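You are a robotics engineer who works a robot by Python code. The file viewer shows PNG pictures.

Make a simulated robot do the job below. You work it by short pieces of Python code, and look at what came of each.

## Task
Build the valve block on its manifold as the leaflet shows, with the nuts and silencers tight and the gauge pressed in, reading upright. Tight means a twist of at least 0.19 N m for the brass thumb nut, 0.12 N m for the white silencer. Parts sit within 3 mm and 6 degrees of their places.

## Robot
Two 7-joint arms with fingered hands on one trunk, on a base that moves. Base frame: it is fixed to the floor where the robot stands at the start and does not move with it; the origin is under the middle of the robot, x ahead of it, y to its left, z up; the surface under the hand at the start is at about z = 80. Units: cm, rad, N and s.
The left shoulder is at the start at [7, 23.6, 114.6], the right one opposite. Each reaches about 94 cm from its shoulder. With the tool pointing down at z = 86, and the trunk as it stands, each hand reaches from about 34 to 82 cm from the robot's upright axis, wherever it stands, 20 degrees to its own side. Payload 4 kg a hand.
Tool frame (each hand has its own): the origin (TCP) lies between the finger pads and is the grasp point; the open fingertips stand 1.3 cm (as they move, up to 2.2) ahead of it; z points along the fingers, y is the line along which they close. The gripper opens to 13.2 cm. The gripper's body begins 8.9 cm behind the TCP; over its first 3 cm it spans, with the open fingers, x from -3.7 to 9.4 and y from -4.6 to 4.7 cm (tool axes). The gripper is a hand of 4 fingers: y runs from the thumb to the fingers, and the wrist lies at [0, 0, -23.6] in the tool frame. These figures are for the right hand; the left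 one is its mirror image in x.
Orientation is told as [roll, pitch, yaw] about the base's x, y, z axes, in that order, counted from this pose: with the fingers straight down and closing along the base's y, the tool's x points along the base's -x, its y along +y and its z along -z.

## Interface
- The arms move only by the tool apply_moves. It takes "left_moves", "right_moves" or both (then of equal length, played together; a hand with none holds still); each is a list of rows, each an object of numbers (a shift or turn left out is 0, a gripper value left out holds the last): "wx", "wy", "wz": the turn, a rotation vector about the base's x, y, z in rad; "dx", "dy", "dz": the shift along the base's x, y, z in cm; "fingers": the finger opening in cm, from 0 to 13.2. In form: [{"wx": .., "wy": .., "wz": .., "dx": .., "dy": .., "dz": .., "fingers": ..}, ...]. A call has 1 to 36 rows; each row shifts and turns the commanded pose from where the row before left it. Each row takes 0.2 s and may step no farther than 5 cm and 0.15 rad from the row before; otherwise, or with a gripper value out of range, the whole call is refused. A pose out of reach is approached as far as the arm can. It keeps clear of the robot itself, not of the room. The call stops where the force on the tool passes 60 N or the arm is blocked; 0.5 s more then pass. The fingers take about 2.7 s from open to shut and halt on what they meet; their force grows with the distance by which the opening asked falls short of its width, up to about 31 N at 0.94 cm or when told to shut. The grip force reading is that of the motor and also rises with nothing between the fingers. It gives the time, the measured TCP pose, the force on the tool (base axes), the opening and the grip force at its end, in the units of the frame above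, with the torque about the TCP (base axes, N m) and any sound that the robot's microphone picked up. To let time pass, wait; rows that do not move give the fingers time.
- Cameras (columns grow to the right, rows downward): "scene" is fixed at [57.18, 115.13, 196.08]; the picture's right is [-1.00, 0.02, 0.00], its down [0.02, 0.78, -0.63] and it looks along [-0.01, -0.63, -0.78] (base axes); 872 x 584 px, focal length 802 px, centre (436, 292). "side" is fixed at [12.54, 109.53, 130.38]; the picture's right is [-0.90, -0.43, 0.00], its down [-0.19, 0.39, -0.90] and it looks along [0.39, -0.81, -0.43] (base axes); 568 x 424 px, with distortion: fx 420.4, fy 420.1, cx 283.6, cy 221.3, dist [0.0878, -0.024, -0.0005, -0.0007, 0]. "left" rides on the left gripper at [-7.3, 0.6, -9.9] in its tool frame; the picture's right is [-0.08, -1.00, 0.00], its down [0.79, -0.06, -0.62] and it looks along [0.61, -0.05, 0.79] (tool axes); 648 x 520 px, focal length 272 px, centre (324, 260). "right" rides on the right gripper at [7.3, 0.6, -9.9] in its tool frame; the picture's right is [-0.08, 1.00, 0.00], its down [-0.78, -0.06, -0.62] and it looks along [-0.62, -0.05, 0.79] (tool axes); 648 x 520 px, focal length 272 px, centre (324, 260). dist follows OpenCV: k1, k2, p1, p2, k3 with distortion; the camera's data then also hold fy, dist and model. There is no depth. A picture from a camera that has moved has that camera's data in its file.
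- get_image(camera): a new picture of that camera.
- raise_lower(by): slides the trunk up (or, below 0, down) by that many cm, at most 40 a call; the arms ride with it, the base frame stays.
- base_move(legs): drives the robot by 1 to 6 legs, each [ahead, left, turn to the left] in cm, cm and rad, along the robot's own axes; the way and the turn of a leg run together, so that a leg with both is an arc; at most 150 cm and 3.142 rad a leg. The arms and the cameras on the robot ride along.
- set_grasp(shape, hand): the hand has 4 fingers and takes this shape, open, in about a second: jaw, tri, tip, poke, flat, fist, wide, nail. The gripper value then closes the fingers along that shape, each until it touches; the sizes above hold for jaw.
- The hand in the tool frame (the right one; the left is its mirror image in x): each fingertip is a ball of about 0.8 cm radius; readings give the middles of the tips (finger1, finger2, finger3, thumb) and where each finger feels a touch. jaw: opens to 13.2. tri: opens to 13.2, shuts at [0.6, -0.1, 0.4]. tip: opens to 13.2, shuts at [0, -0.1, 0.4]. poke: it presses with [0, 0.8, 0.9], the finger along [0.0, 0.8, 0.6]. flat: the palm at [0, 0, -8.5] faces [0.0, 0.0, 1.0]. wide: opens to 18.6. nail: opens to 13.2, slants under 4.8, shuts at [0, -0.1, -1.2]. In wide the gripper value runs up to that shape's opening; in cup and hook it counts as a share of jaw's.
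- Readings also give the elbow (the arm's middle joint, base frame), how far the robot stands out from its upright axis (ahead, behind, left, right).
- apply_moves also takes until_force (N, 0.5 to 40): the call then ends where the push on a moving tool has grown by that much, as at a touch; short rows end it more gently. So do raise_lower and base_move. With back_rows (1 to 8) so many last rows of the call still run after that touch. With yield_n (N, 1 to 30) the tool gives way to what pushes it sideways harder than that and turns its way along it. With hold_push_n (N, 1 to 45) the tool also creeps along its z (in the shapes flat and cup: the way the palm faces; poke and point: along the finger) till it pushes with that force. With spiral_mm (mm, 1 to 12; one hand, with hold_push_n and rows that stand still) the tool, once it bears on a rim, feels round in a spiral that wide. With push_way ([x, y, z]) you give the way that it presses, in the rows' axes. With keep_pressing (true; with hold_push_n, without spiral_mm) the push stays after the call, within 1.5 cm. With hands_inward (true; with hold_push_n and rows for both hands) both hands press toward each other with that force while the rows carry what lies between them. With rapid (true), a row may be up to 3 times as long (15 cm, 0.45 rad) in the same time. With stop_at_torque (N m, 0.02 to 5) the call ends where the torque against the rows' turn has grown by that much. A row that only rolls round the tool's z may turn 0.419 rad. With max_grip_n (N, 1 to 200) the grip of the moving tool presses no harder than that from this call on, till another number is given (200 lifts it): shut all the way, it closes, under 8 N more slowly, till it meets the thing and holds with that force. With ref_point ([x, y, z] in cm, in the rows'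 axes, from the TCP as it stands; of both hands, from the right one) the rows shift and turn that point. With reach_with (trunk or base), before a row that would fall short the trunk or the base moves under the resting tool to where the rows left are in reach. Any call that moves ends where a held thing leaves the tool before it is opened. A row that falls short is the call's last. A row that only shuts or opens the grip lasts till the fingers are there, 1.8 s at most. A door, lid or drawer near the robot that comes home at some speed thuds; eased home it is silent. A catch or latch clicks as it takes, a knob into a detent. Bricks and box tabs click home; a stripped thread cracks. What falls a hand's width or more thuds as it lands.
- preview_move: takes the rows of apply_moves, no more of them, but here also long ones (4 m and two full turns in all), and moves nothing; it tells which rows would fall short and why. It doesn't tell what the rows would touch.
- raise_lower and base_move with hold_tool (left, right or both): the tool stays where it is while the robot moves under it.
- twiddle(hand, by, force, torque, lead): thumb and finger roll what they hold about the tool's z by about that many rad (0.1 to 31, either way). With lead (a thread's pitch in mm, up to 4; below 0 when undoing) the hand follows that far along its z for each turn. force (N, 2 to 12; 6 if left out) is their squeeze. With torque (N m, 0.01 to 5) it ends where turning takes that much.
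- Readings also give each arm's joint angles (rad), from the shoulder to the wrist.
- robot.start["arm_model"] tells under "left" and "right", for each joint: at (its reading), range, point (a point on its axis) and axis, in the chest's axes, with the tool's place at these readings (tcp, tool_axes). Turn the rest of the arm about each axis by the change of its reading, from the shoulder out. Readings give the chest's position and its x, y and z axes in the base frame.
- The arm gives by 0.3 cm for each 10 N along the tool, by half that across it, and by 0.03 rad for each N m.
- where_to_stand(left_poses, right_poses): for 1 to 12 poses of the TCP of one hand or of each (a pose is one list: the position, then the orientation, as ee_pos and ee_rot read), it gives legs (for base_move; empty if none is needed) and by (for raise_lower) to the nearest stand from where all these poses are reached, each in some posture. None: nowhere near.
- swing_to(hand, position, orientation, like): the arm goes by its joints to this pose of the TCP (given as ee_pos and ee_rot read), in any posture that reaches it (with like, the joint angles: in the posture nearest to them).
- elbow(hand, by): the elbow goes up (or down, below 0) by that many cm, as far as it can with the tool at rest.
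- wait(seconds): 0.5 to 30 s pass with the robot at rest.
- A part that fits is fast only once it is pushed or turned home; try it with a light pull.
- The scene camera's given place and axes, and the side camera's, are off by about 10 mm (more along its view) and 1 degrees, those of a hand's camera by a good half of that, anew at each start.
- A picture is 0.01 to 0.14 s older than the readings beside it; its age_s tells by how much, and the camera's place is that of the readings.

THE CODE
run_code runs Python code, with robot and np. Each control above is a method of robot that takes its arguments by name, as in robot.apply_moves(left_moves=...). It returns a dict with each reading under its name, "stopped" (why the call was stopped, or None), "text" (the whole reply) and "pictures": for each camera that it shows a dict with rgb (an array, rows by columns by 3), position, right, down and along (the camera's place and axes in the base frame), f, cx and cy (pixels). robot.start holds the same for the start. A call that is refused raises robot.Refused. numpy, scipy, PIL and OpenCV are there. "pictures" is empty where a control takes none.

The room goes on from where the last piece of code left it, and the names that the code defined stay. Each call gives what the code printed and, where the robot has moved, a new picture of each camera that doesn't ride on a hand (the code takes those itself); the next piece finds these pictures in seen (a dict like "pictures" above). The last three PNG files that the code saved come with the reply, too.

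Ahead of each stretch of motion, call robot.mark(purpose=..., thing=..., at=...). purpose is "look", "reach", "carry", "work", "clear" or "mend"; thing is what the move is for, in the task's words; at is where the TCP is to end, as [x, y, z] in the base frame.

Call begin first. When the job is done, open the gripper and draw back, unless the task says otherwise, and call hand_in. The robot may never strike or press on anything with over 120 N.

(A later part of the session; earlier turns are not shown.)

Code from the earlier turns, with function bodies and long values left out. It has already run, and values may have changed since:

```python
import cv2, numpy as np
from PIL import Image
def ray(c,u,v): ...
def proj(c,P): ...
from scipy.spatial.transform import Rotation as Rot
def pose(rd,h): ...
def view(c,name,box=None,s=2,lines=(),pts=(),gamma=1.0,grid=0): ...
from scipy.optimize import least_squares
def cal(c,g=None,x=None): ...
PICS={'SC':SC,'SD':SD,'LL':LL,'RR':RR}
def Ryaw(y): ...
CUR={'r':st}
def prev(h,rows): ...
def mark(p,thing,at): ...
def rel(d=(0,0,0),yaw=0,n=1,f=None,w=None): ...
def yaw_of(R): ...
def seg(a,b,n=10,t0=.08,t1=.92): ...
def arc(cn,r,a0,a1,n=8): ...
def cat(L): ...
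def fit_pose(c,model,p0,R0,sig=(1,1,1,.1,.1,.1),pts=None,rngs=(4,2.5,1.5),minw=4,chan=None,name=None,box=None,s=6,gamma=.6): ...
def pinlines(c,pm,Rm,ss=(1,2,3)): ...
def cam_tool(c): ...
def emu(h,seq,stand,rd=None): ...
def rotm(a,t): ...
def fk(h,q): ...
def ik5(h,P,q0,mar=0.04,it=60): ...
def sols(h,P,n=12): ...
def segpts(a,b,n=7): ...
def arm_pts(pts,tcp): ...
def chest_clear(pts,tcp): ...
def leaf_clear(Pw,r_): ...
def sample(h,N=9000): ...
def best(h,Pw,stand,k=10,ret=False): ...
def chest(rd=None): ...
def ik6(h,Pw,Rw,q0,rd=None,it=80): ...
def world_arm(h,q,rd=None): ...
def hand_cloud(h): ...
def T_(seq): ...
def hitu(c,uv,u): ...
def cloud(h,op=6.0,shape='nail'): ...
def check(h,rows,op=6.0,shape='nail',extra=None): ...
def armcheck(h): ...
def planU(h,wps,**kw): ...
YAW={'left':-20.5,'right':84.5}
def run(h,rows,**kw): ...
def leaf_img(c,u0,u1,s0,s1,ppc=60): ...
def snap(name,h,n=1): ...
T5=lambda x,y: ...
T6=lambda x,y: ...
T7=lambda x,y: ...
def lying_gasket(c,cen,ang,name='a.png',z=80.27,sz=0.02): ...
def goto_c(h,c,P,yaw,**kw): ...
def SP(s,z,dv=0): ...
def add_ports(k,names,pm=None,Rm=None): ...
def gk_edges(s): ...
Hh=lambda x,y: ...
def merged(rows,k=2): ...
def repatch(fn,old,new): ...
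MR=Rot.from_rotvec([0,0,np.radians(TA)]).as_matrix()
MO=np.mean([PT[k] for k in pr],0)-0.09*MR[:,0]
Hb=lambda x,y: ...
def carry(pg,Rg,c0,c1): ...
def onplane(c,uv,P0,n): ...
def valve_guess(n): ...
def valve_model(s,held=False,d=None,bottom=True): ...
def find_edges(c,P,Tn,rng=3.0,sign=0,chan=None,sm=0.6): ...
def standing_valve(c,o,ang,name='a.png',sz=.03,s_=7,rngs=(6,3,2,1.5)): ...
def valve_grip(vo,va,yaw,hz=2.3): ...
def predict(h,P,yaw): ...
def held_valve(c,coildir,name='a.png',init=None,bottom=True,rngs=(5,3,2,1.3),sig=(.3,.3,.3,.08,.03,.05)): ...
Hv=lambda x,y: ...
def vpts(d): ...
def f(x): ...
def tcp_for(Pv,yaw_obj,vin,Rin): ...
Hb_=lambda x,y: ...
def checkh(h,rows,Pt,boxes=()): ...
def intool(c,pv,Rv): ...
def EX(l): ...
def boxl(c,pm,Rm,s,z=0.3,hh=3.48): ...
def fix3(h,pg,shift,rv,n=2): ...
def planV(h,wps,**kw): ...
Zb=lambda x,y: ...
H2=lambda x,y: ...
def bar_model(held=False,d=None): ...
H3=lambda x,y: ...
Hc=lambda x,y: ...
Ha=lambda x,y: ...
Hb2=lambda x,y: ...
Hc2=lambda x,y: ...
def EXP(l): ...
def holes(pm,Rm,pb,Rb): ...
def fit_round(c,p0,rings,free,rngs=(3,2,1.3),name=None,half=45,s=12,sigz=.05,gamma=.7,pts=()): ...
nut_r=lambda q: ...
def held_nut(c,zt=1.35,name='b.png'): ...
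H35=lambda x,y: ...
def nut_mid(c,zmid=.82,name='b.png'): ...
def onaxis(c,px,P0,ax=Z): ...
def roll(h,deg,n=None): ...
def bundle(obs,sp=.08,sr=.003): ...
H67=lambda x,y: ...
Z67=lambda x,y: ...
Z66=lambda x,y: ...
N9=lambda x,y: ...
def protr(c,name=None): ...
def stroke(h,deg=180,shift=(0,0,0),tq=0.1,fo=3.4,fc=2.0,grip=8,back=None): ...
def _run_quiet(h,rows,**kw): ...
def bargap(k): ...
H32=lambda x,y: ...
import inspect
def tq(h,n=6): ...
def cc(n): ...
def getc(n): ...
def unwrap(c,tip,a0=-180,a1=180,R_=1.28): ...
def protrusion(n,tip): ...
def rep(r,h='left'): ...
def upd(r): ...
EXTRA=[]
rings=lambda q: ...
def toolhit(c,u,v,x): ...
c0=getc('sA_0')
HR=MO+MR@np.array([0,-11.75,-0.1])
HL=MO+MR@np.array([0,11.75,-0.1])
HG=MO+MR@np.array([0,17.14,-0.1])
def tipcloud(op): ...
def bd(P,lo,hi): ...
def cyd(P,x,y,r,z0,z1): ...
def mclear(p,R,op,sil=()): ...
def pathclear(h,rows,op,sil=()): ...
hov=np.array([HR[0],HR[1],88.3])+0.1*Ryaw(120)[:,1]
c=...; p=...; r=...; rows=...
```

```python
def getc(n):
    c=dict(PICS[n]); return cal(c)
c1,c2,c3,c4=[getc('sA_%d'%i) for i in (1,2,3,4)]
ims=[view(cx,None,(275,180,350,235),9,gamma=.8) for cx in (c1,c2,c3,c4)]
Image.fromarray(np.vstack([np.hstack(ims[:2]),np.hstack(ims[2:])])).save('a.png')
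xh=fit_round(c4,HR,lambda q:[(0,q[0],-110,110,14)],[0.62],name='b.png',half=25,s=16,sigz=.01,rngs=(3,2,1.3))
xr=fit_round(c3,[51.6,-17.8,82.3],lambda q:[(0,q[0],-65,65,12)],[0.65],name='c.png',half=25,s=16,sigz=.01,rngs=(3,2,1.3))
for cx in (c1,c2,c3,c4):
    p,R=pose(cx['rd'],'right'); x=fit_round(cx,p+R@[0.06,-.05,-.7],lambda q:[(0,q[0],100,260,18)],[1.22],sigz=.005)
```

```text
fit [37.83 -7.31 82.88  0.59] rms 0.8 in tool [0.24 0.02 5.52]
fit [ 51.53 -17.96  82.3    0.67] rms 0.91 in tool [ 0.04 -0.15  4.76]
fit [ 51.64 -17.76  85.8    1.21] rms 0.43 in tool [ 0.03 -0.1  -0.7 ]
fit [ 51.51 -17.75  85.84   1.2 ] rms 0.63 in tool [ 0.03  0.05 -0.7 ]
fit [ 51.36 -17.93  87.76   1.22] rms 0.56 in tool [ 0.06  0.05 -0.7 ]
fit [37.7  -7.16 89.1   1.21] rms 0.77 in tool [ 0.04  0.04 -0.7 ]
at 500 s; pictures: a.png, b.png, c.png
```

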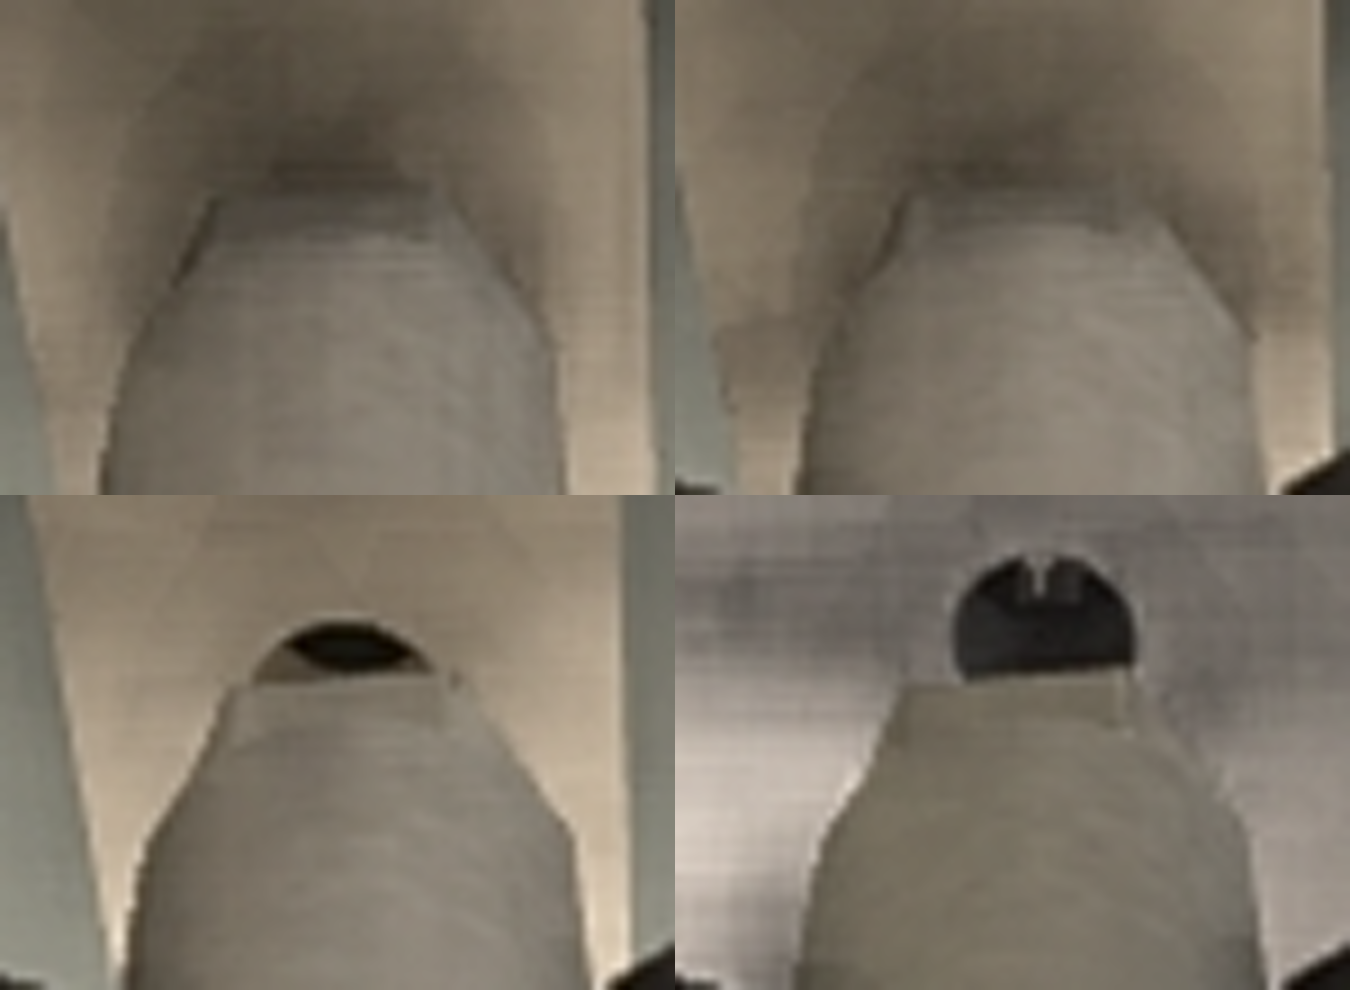

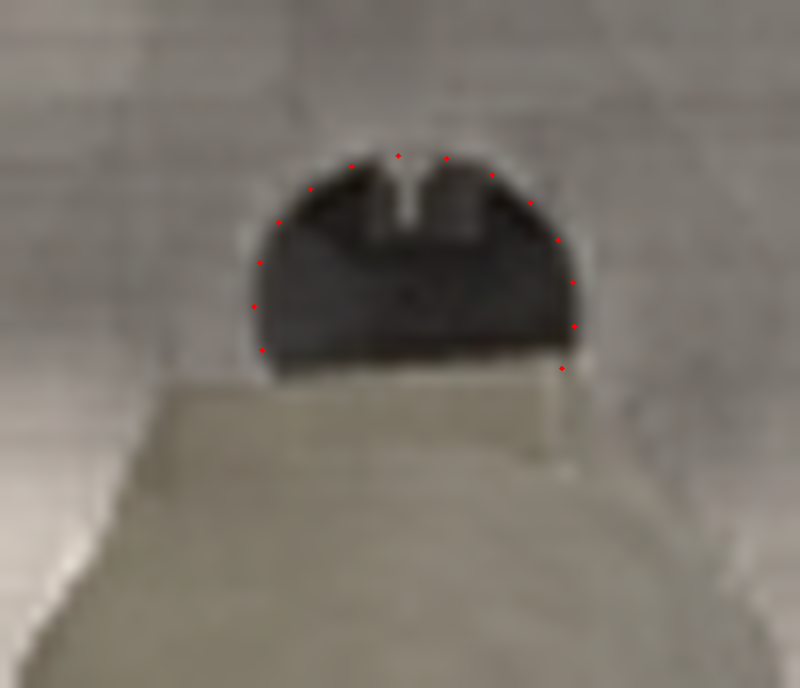

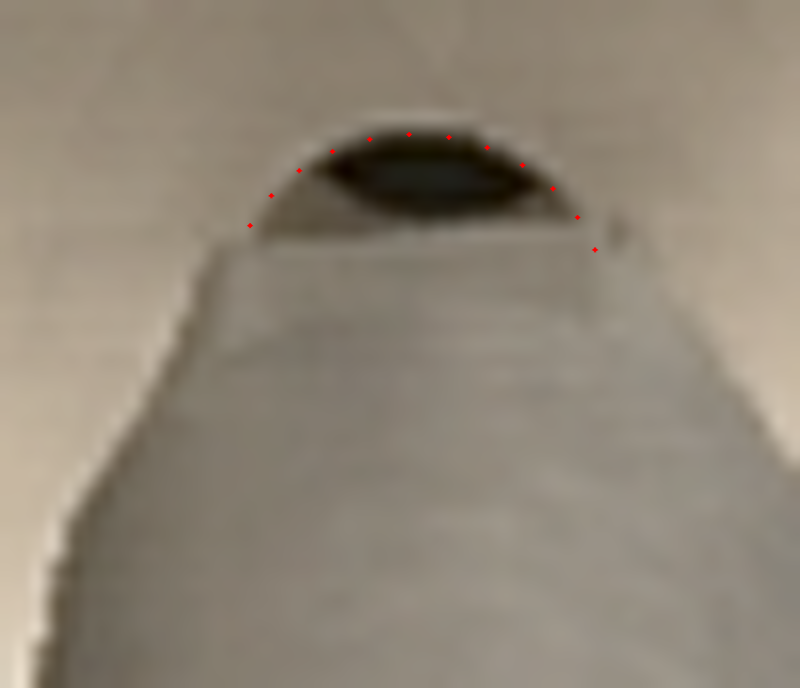

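```python
p,R=pose(c4['rd'],'right'); d=R[:,0]*0.12-R[:,1]*0.03
r=run('right',rel((d[0],d[1],-1.2),n=2)+rel((0,0,-1.6),n=8),until_force=3); rep(r,'right')
c=snap('sA_5','right'); view(c,'a.png',(250,160,380,300),7,gamma=.8)
p,R=pose(c['rd'],'right'); x=fit_round(c,p+R@[0.06,.05,-.7],lambda q:[(0,q[0],100,260,18)],[1.22],sigz=.005)
s=robot.get_image(camera='scene')['pictures']['scene']; view(s,'b.png',(490,100,570,180),12)
```

```text
stopped: stopped in row 8 (right hand): the force on the tool changed by as much as was asked; the commanded pose now lies on the row's line, as far along as the tool got t 502.6 | ee_pos=[37.83, -7.28, 86.43] ee_rot=[-0.001, -0.002, 2.096] wrist_force=[0.7, 1.6, -0.3] ft_torque=[-0.02, 0.06, 0.0] opening=2.04 gripper_force=8.4 joint angles=[1.408, 0.572, -2.197, 2.229, -1.045, -0.531, -0.899] elbow=[36.44, -33.04, 130.67]
  > right_touch: [-, [0.07, 1.35, 0.55], -, [0.09, -1.27, 0.35]]
  > right joints allow a turn about the tool's z of: [4.014, -2.094]
  > stopped in row 8 (right hand): the force on the tool changed by as much as was asked; the commanded pose now lies on the row's line, as far along as the tool got
[37.83, -7.28, 86.43] 120 F [0.7, 1.6, -0.3] fx -1.0 T [-0.02, 0.06, 0.0] 8.4 2.04 [None, [0.07, 1.35, 0.55], None, [0.09, -1.27, 0.35]] stopped in row 8 (right hand): the force on the tool changed by as much as was asked; the commanded pose now lies on the row's line, as far along as the tool got
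fit [37.72 -7.36 87.2   1.22] rms 0.32 in tool [ 0.05  0.03 -0.7 ]
at 503 s; pictures: scene, side, a.png, b.png
```

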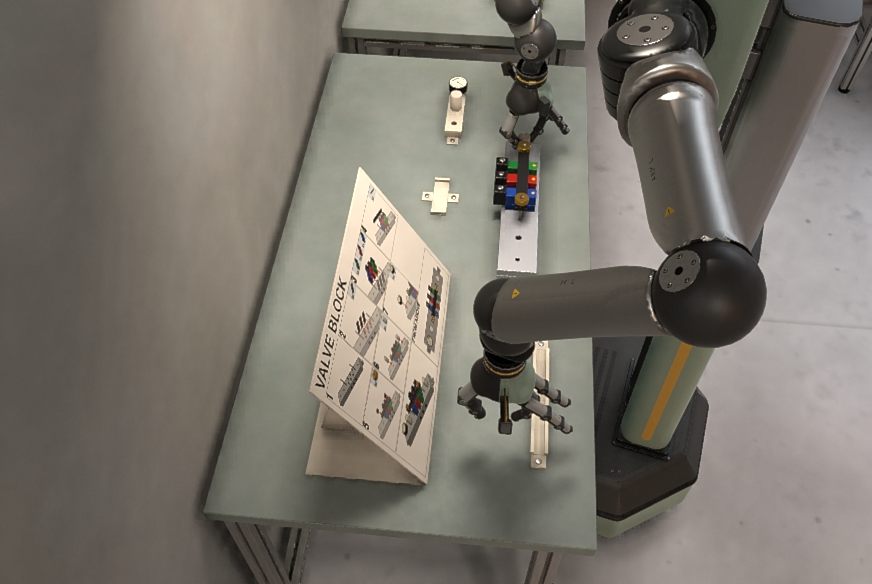

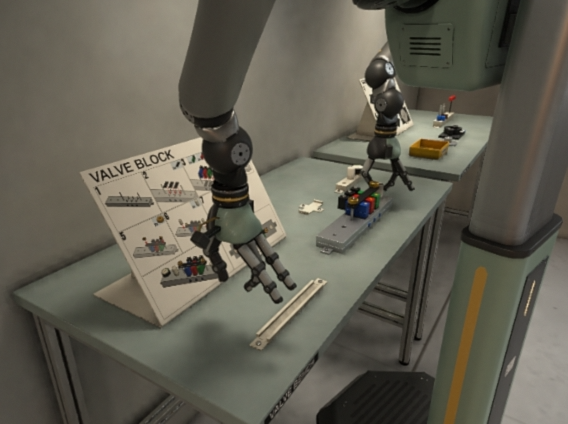

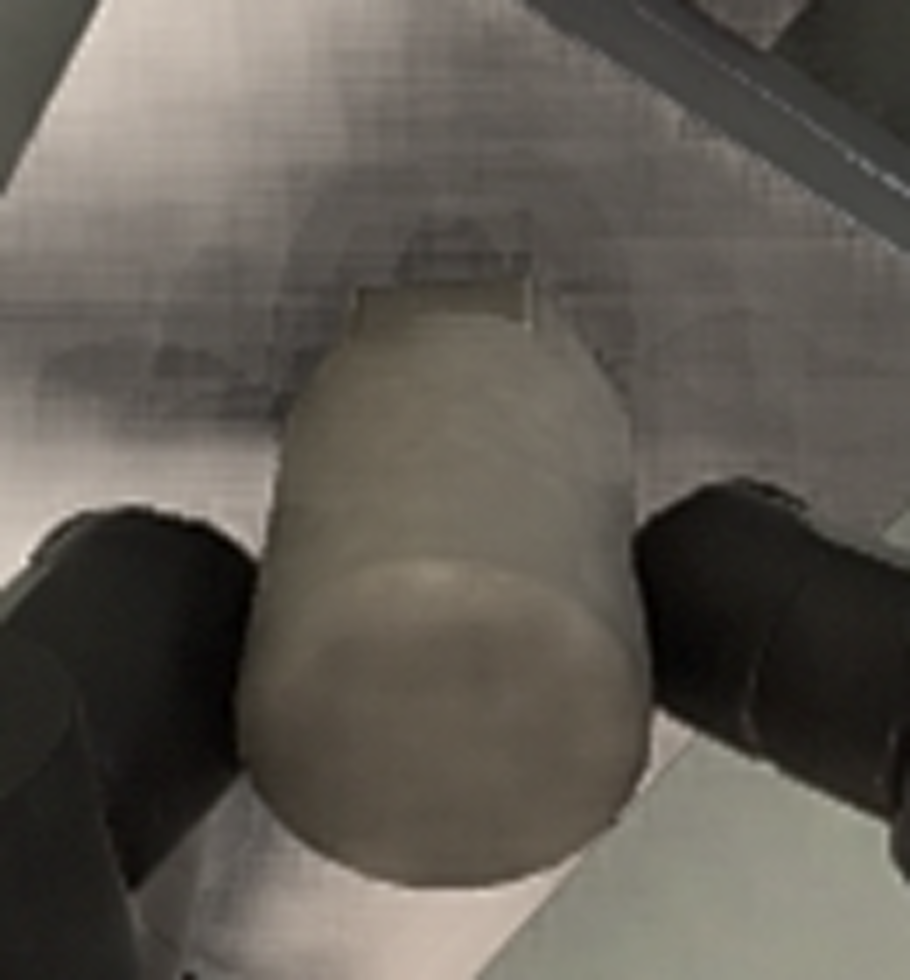

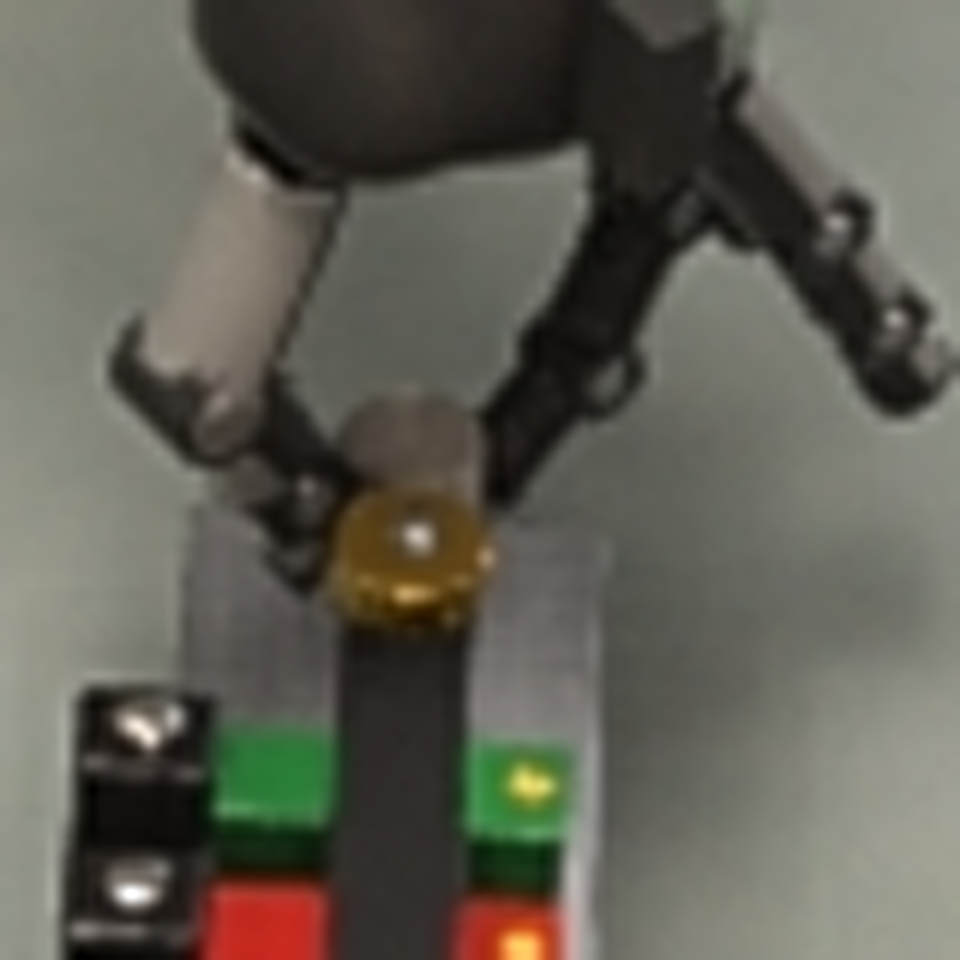

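```python
p,R=pose(c['rd'],'right')
a=toolhit(c,250+527/7-.43,160+277/7-.43,1.15); b=toolhit(c,250+527/7-.43,160+213/7-.43,1.15); print(a,b,'gap',(b[2]-a[2])/2, p)
r=run('right',rel((0,0,-0.6),n=6),until_force=4); rep(r,'right')
c=snap('sA_6','right'); view(c,'a.png',(250,160,380,300),7,gamma=.8)
p,R=pose(c['rd'],'right'); x=fit_round(c,p+R@[0.06,.05,-.7],lambda q:[(0,q[0],100,260,18)],[1.22],sigz=.005)
```

```text
[1.15 0.62 3.09] [1.15 0.63 4.17] gap 0.5441769987133247 [37.72 -7.31 86.5 ]
stopped: stopped in row 3 (right hand): the force on the tool changed by as much as was asked; the commanded pose now lies on the row's line, as far along as the tool got t 503.6 | ee_pos=[37.82, -7.28, 86.4] ee_rot=[-0.001, -0.002, 2.096] wrist_force=[-0.2, 1.1, 0.9] ft_torque=[0.02, 0.04, -0.03] opening=2.03 gripper_force=8.4 joint angles=[1.407, 0.574, -2.197, 2.229, -1.044, -0.532, -0.901] elbow=[36.52, -33.35, 130.43]
  > right_touch: [-, [0.11, 1.19, 0.49], -, [0.08, -1.25, 0.38]]
  > right joints allow a turn about the tool's z of: [4.014, -2.094]
  > stopped in row 3 (right hand): the force on the tool changed by as much as was asked; the commanded pose now lies on the row's line, as far along as the tool got
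[37.82, -7.28, 86.4] 120 F [-0.2, 1.1, 0.9] fx -1.1 T [0.02, 0.04, -0.03] 8.4 2.03 [None, [0.11, 1.19, 0.49], None, [0.08, -1.25, 0.38]] stopped in row 3 (right hand): the force on the tool changed by as much as was asked; the commanded pose now lies on the row's line, as far along as the tool got
fit [37.71 -7.33 87.17  1.22] rms 0.43 in tool [ 0.01  0.02 -0.7 ]
at 504 s; pictures: scene, side, a.png
```

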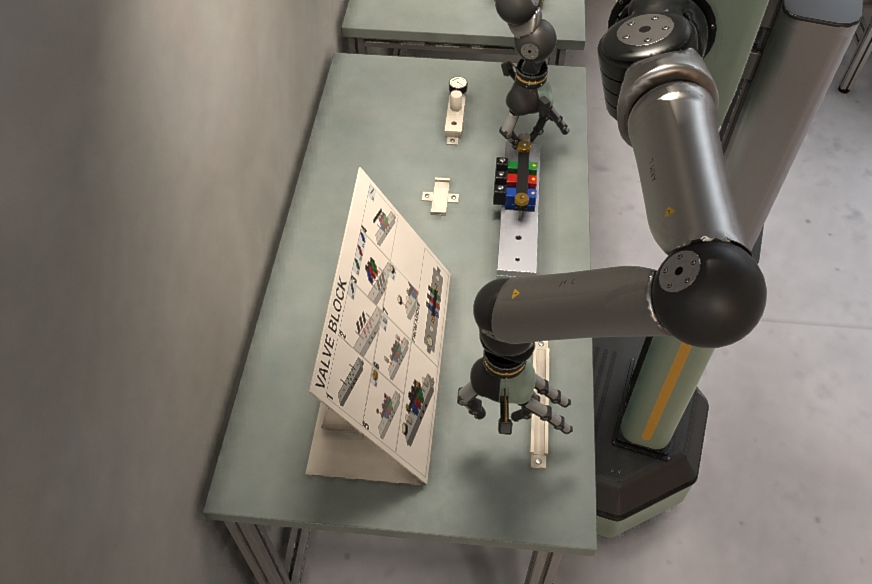

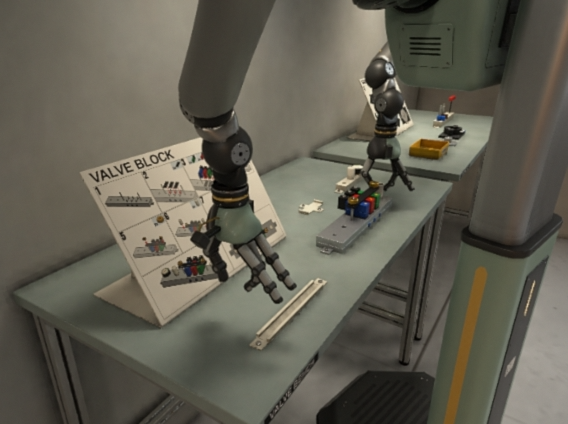

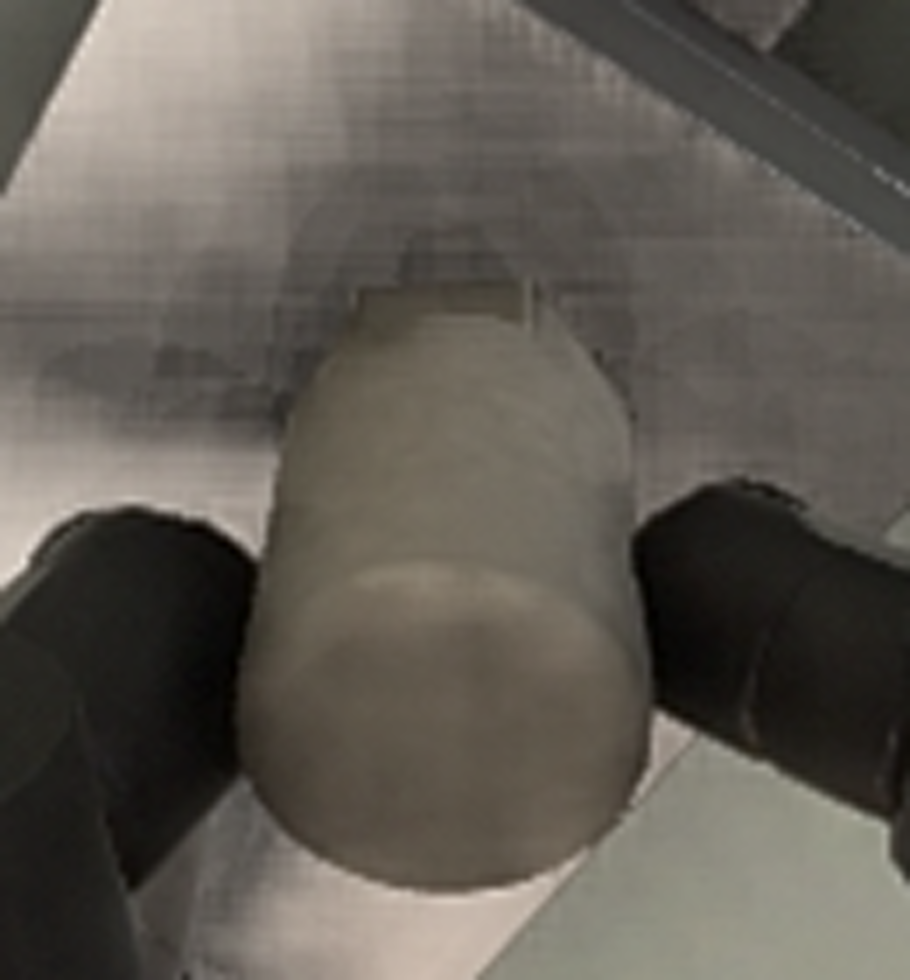

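```python
mark('work','white silencer',[37.8,-7.28,86.3])
r=run('right',rel(n=5,yaw=-73),hold_push_n=2.5); rep(r,'right')
c=snap('sA_7','right'); view(c,'a.png',(230,140,400,310),6,gamma=.8)
p,R=pose(c['rd'],'right'); x=fit_round(c,p+R@[0.06,.05,-.7],lambda q:[(0,q[0],100,260,18)],[1.22],sigz=.005)
r=run('right',rel((0,0,0.3),n=3)+rel(n=2),until_force=5); rep(r,'right'); print(r.get('right_mean force'))
```

```text
stopped: None t 505.1 | ee_pos=[37.81, -7.38, 86.46] ee_rot=[-0.008, 0.0, 0.818] wrist_force=[3.0, 2.7, 2.2] ft_torque=[0.02, -0.01, 0.0] opening=2.03 gripper_force=7.8 joint angles=[1.293, 0.628, -2.054, 2.22, -1.166, -0.569, 0.356] elbow=[34.55, -33.84, 128.07]
  > right_touch: [-, [0.13, 1.26, 0.49], -, [-0.07, -1.15, 0.43]]
  > right joints allow a turn about the tool's z of: [2.618, -3.491]
[37.81, -7.38, 86.46] 47 F [3.0, 2.7, 2.2] fx -4.0 T [0.02, -0.01, 0.0] 7.8 2.03 [None, [0.13, 1.26, 0.49], None, [-0.07, -1.15, 0.43]] None
fit [37.82 -7.13 87.23  1.21] rms 0.26 in tool [-0.02  0.01 -0.7 ]
stopped: stopped in row 5 (right hand): the force on the tool changed by as much as was asked; the commanded pose now lies on the row's line, as far along as the tool got t 506.5 | ee_pos=[37.8, -7.39, 86.51] ee_rot=[-0.006, 0.001, 0.81] wrist_force=[2.5, 2.7, -0.9] ft_torque=[0.05, 0.06, 0.03] opening=1.97 gripper_force=8.1 joint angles=[1.293, 0.628, -2.051, 2.222, -1.169, -0.567, 0.365] elbow=[34.55, -33.84, 128.07]
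  > right_touch: [-, [0.05, 1.19, 0.55], -, [0.09, -1.2, 0.35]]
  > right joints allow a turn about the tool's z of: [2.618, -3.491]
  > stopped in row 5 (right hand): the force on the tool changed by as much as was asked; the commanded pose now lies on the row's line, as far along as the tool got
[37.8, -7.39, 86.51] 46 F [2.5, 2.7, -0.9] fx -3.7 T [0.05, 0.06, 0.03] 8.1 1.97 [None, [0.05, 1.19, 0.55], None, [0.09, -1.2, 0.35]] stopped in row 5 (right hand): the force on the tool changed by as much as was asked; the commanded pose now lies on the row's line, as far along as the tool got
[3.08, 2.72, -3.45]
at 506 s; pictures: scene, side, a.png
```

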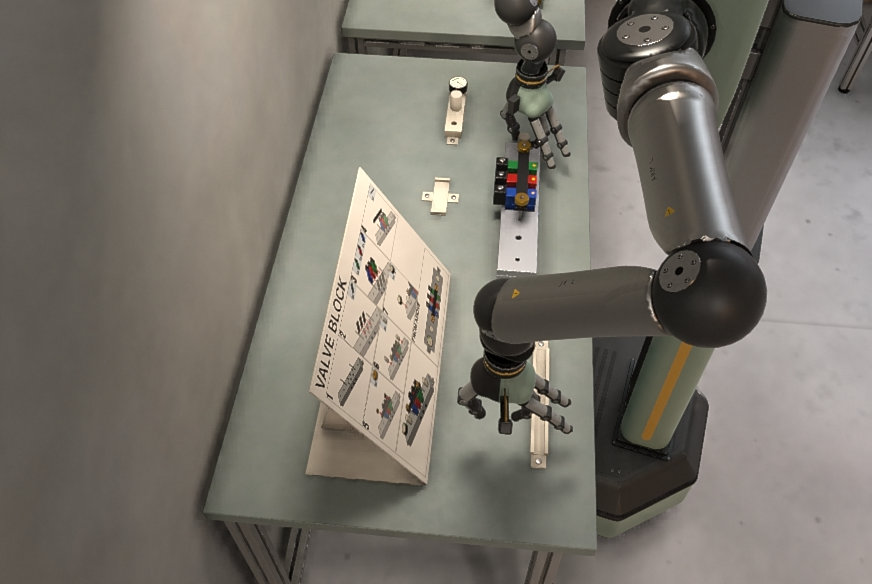

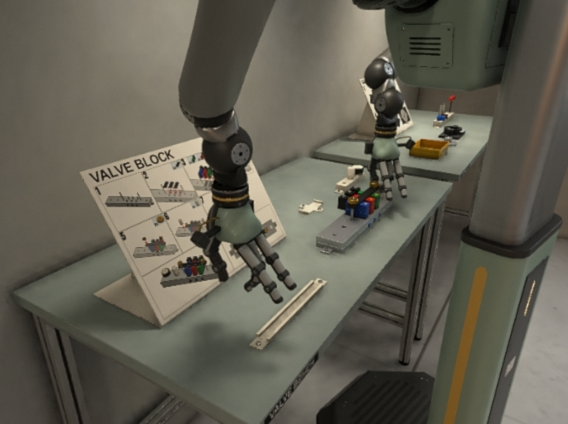

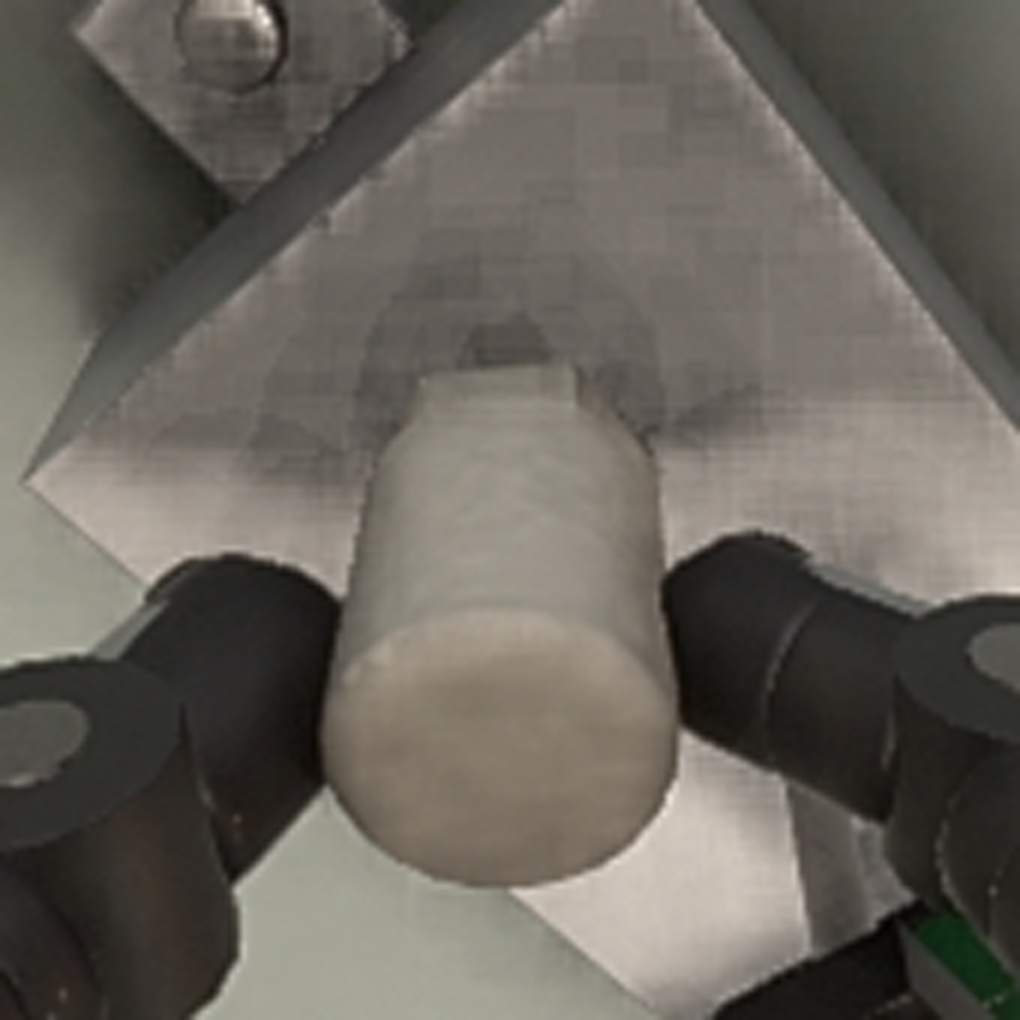

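```python
def sstroke(h,y0,y1,shift=(0,0,0),fo=3.0,fc=1.55,grip=8,tq=None):
    back=y0-YAW[h]; n=int(np.ceil(np.radians(abs(back))/.41)); m=int(np.ceil(np.radians(y0-y1)/.41))
    a=rel(shift,f=fo)+rel(n=n,yaw=back)+rel(f=fc); b=rel(n=m,yaw=y1-y0)
    if tq is None: r=_run_quiet(h,a+b,max_grip_n=grip)
    else:
        _run_quiet(h,a,max_grip_n=grip); r=_run_quiet(h,b,stop_at_torque=tq)
    print(r['t'],end=' '); rep(r,h); return r
def siltop(c):
    """top of the silencer in the tool frame, height from its apparent size"""
    p,R=pose(c['rd'],c['g']); x=fit_round(c,p+R@[0.03,.0,-.7],lambda q:[(0,1.215,70,290,24)],[0.],sigz=.5); return x
for k in range(3):
    r=sstroke('right',126,47,shift=(0.1,0.12,-0.1) if k==0 else (0,0,-0.03))
    if abs(np.dot(r['right_wrist_force'],pose(r,'right')[1][:,0]))>5 or r['right_ft_torque'][2]>0.1: break
c=snap('sA_8','right'); view(c,'a.png',(230,140,400,310),6,gamma=.8)
siltop(getc('sA_7')); siltop(c); print(EXTRA)
```

```text
509.7 [37.97, -7.31, 86.28] 47 F [0.6, -0.9, -0.4] fx 0.3 T [-0.02, -0.03, 0.01] 8.2 2.07 [None, [0.07, 1.4, 0.46], None, [0.06, -1.2, 0.28]] None
514.0 [37.94, -7.27, 86.37] 47 F [-1.4, -2.1, -2.6] fx 2.5 T [-0.02, 0.02, 0.04] 8.1 2.13 [None, [0.0, 1.19, 0.5], None, [0.07, -1.29, 0.27]] None
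518.4 [37.95, -7.26, 86.35] 47 F [1.3, -0.3, 0.2] fx -0.7 T [0.05, -0.04, 0.03] 7.9 2.09 [None, [0.04, 1.25, 0.48], None, [0.01, -1.29, 0.31]] None
fit [37.71 -7.21 87.36  0.  ] rms 0.62 in tool [ 0.11  0.03 -0.83]
fit [37.71 -7.34 87.22  0.  ] rms 0.75 in tool [ 0.22 -0.01 -0.87]
[]
at 518 s; pictures: scene, side, a.png
```

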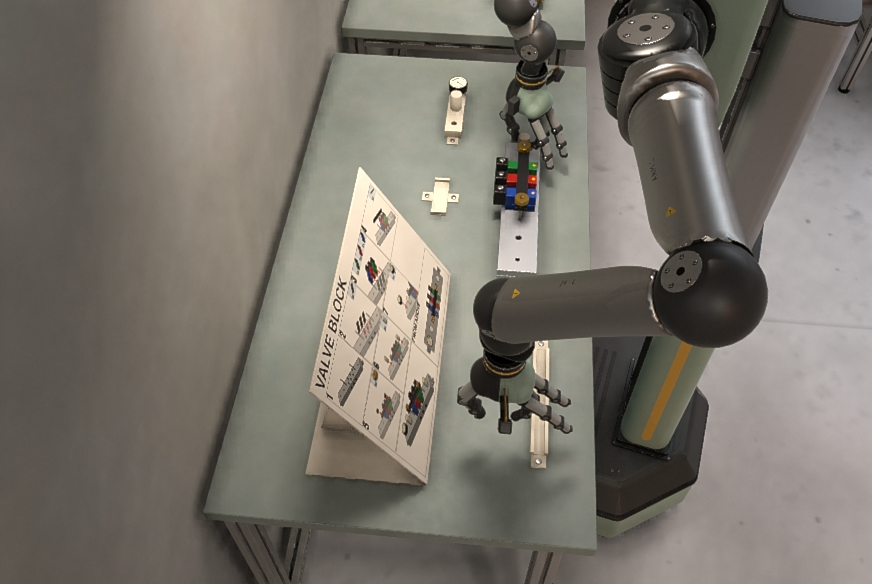

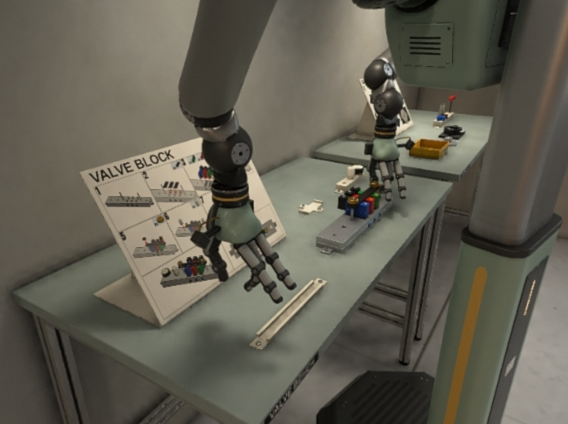

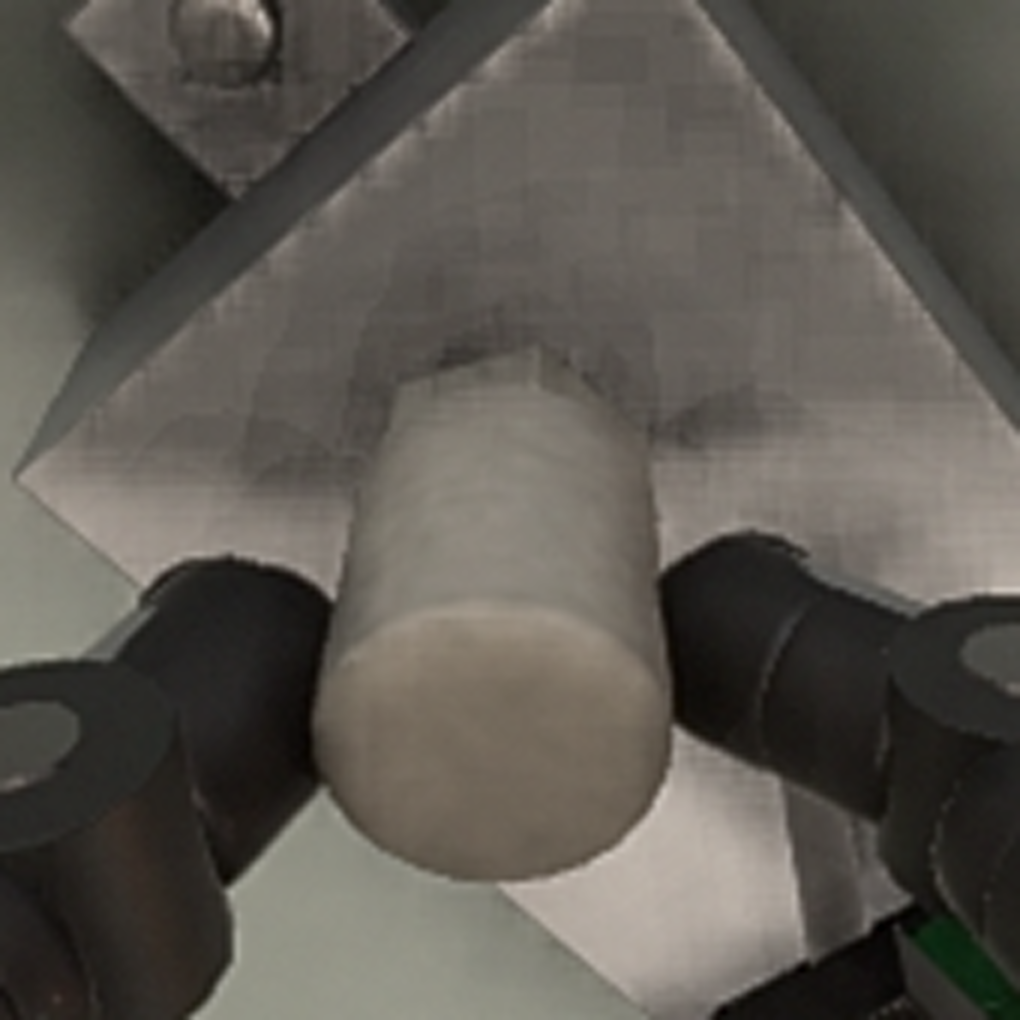

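```python
c7,c8=getc('sA_7'),getc('sA_8')
E=[MO+MR@np.array(q) for q in [(3.55,-5,-.1),(3.55,-14.35,-.1),(-3.55,-14.35,-.1),(-3.55,-5,-.1)]]
view(c8,'a.png',(180,80,480,340),4,gamma=.8,lines=[proj(c8,np.array(E))])
```

```text
at 518 s; pictures: a.png
```

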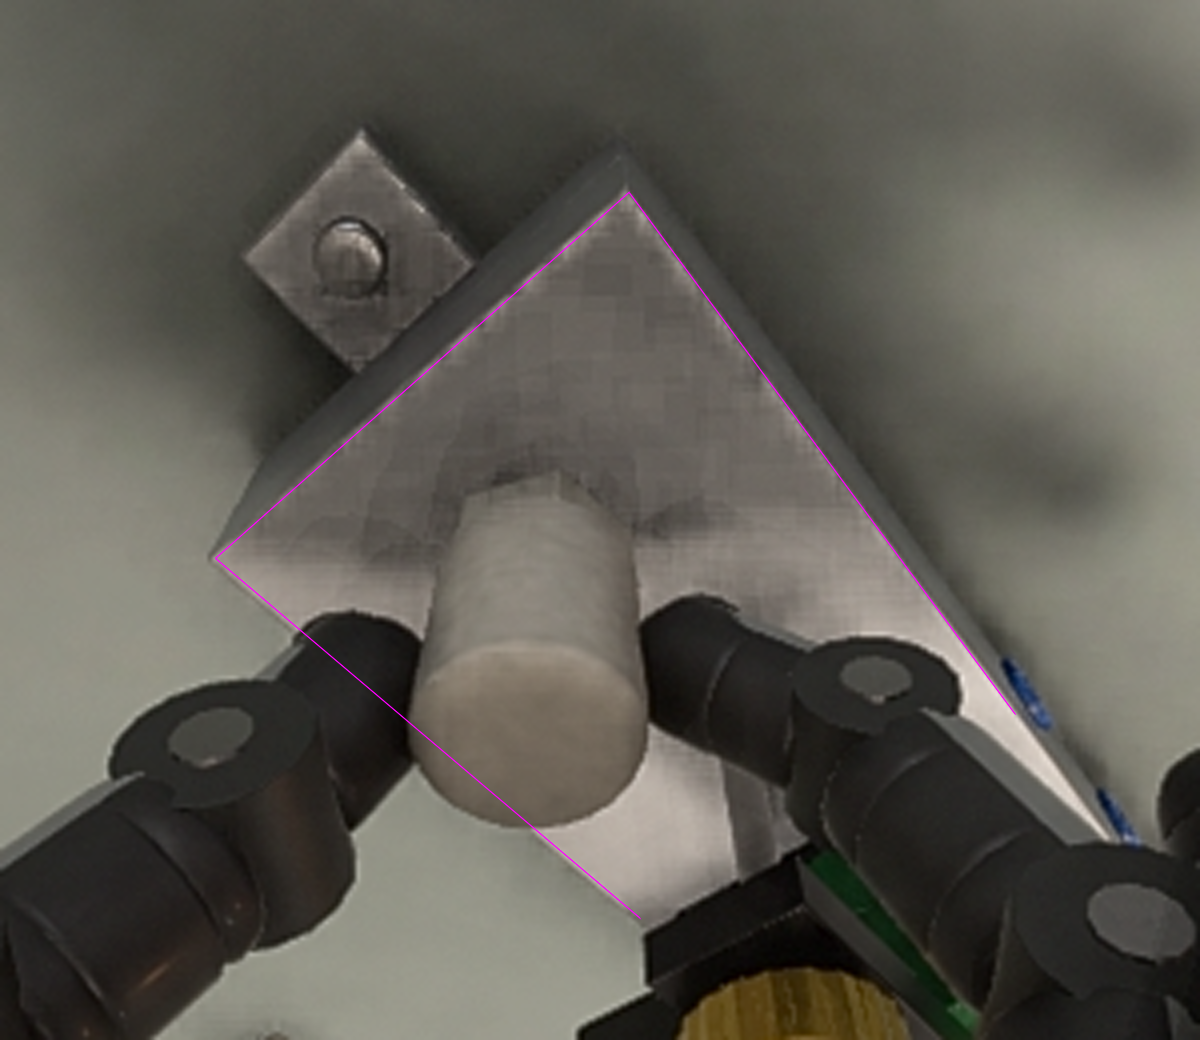

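```python
EDR=cat([seg((3.55,-14.35,-.1),(-3.55,-14.35,-.1),14),seg((-3.55,-14.35,-.1),(-3.55,-5,-.1),14),seg((3.55,-14.35,-.1),(3.55,-13.0,-.1),6),seg((3.55,-7.5,-.1),(3.55,-5.2,-.1),6)])
def silh(c,ED,yh,h0=4.2,name=None):
    p,R,rms=fit_pose(c,ED,MO,MR,sig=(.3,.3,.3,.004,.004,.01),rngs=(4,2.5,1.5))
    d=R.T@(c['position']-p)-[0,yh,0]; a=np.degrees(np.arctan2(d[1],d[0]))
    x=np.array([h0,0.,1.215])
    def M(x):
        o=np.array([-np.sin(np.radians(a)),np.cos(np.radians(a))])*x[1]
        P,T=arc((o[0],yh+o[1],x[0]),x[2],a+100,a+260,20); return p+P@R.T,T@R.T
    for rng in (6,3,1.5):
        P,T=M(x); e,n,w=find_edges(c,P,T,rng); ok=w>4
        f=lambda y:np.r_[(((proj(c,M(y)[0])-e)*n).sum(1))[ok]/.4,(y[2]-1.215)/.003]
        x=least_squares(f,x,loss='soft_l1').x
    if name: q=proj(c,p+R@[0,yh,3]); view(c,name,(q[0]-70,q[1]-70,q[0]+70,q[1]+60),7,pts=list(proj(c,M(x)[0]))+list(proj(c,p+ED[0]@R.T)),gamma=.8)
    print('man rms %.2f shift'%rms,MR.T@(p-MO),'top above face %.3f side %.3f'%(x[0]+.1,x[1])); return x[0]+.1
silh(c7,EDR,-11.75); silh(c8,EDR,-11.75,name='a.png')
```

```text
man rms 0.56 shift [-0.01  0.05  0.2 ] top above face 4.292 side -0.038
man rms 0.51 shift [-0.02 -0.07  0.12] top above face 4.208 side -0.048
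at 518 s; pictures: a.png
```

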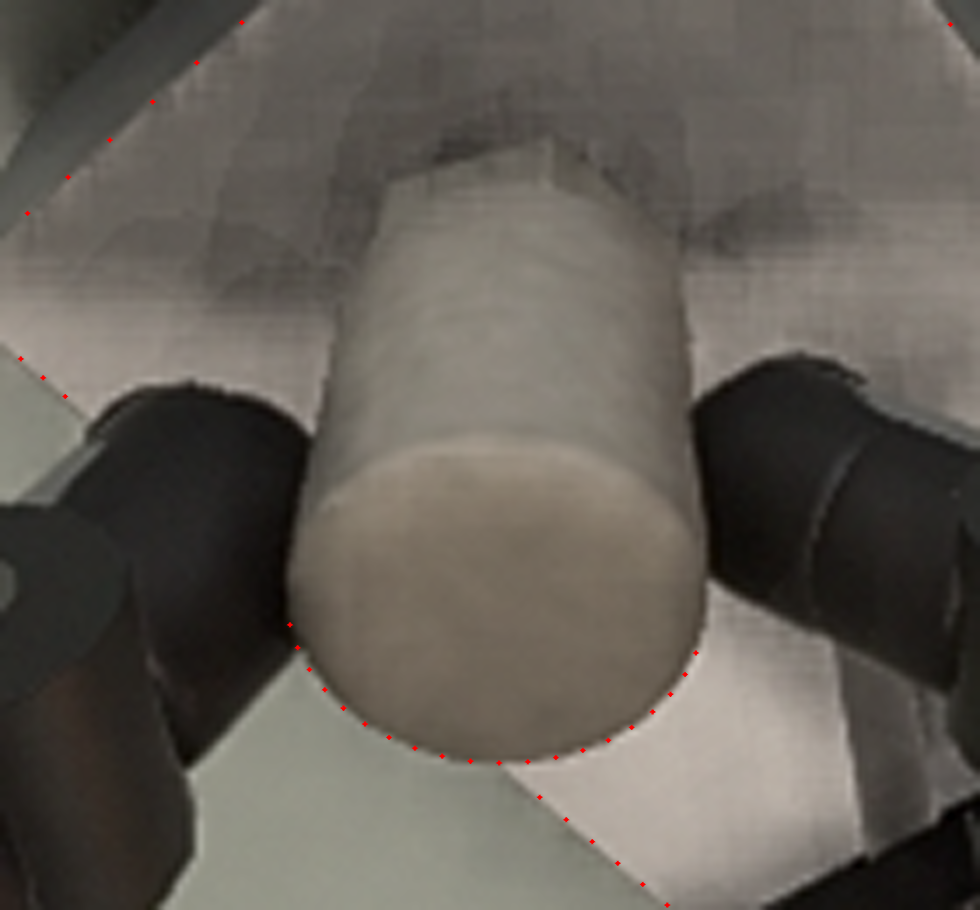

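```python
def okr(r,h='right'): return abs(np.dot(r[h+'_wrist_force'],pose(r,h)[1][:,0]))<5 and r[h+'_ft_torque'][2]<0.09 and not r['stopped']
for k in range(6):
    r=sstroke('right',127,47,shift=(0,0,-0.035))
    if not okr(r): break
c=snap('sA_9','right'); silh(c,EDR,-11.75,h0=4.0,name='a.png'); print(EXTRA)
```

```text
523.5 [37.85, -7.27, 86.32] 47 F [0.2, -2.2, 0.6] fx 1.5 T [0.01, -0.03, 0.01] 5.9 2.2 [None, [0.07, 1.23, 0.46], None, [0.11, -1.26, 0.27]] None
527.8 [37.99, -7.36, 86.33] 47 F [-2.3, -1.1, 0.8] fx 2.4 T [0.0, 0.03, 0.04] 8.0 2.15 [None, [0.01, 1.29, 0.4], None, [-0.01, -1.24, 0.33]] None
532.1 [37.89, -7.23, 86.33] 47 F [-1.6, -1.4, 0.2] fx 2.1 T [0.0, -0.01, 0.04] 7.7 2.15 [None, [-0.03, 1.1, 0.47], None, [0.07, -1.34, 0.29]] None
536.4 [37.9, -7.33, 86.24] 47 F [-0.9, -2.1, 2.7] fx 2.2 T [0.0, -0.01, 0.03] 7.8 2.31 [None, [0.05, 1.22, 0.55], None, [0.09, -1.2, 0.28]] None
540.6 [37.91, -7.35, 86.07] 47 F [-1.3, -2.5, 0.5] fx 2.7 T [0.0, 0.0, 0.01] 7.8 2.24 [None, [-0.01, 1.17, 0.48], None, [0.06, -1.23, 0.26]] None
544.9 [37.89, -7.35, 86.07] 47 F [-1.5, -3.0, 0.5] fx 3.2 T [-0.01, -0.01, 0.05] 8.2 2.33 [None, [-0.01, 1.14, 0.48], None, [0.0, -1.2, 0.28]] None
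man rms 0.27 shift [-0.02 -0.11  0.02] top above face 4.049 side -0.046
[]
at 545 s; pictures: scene, side, a.png
```

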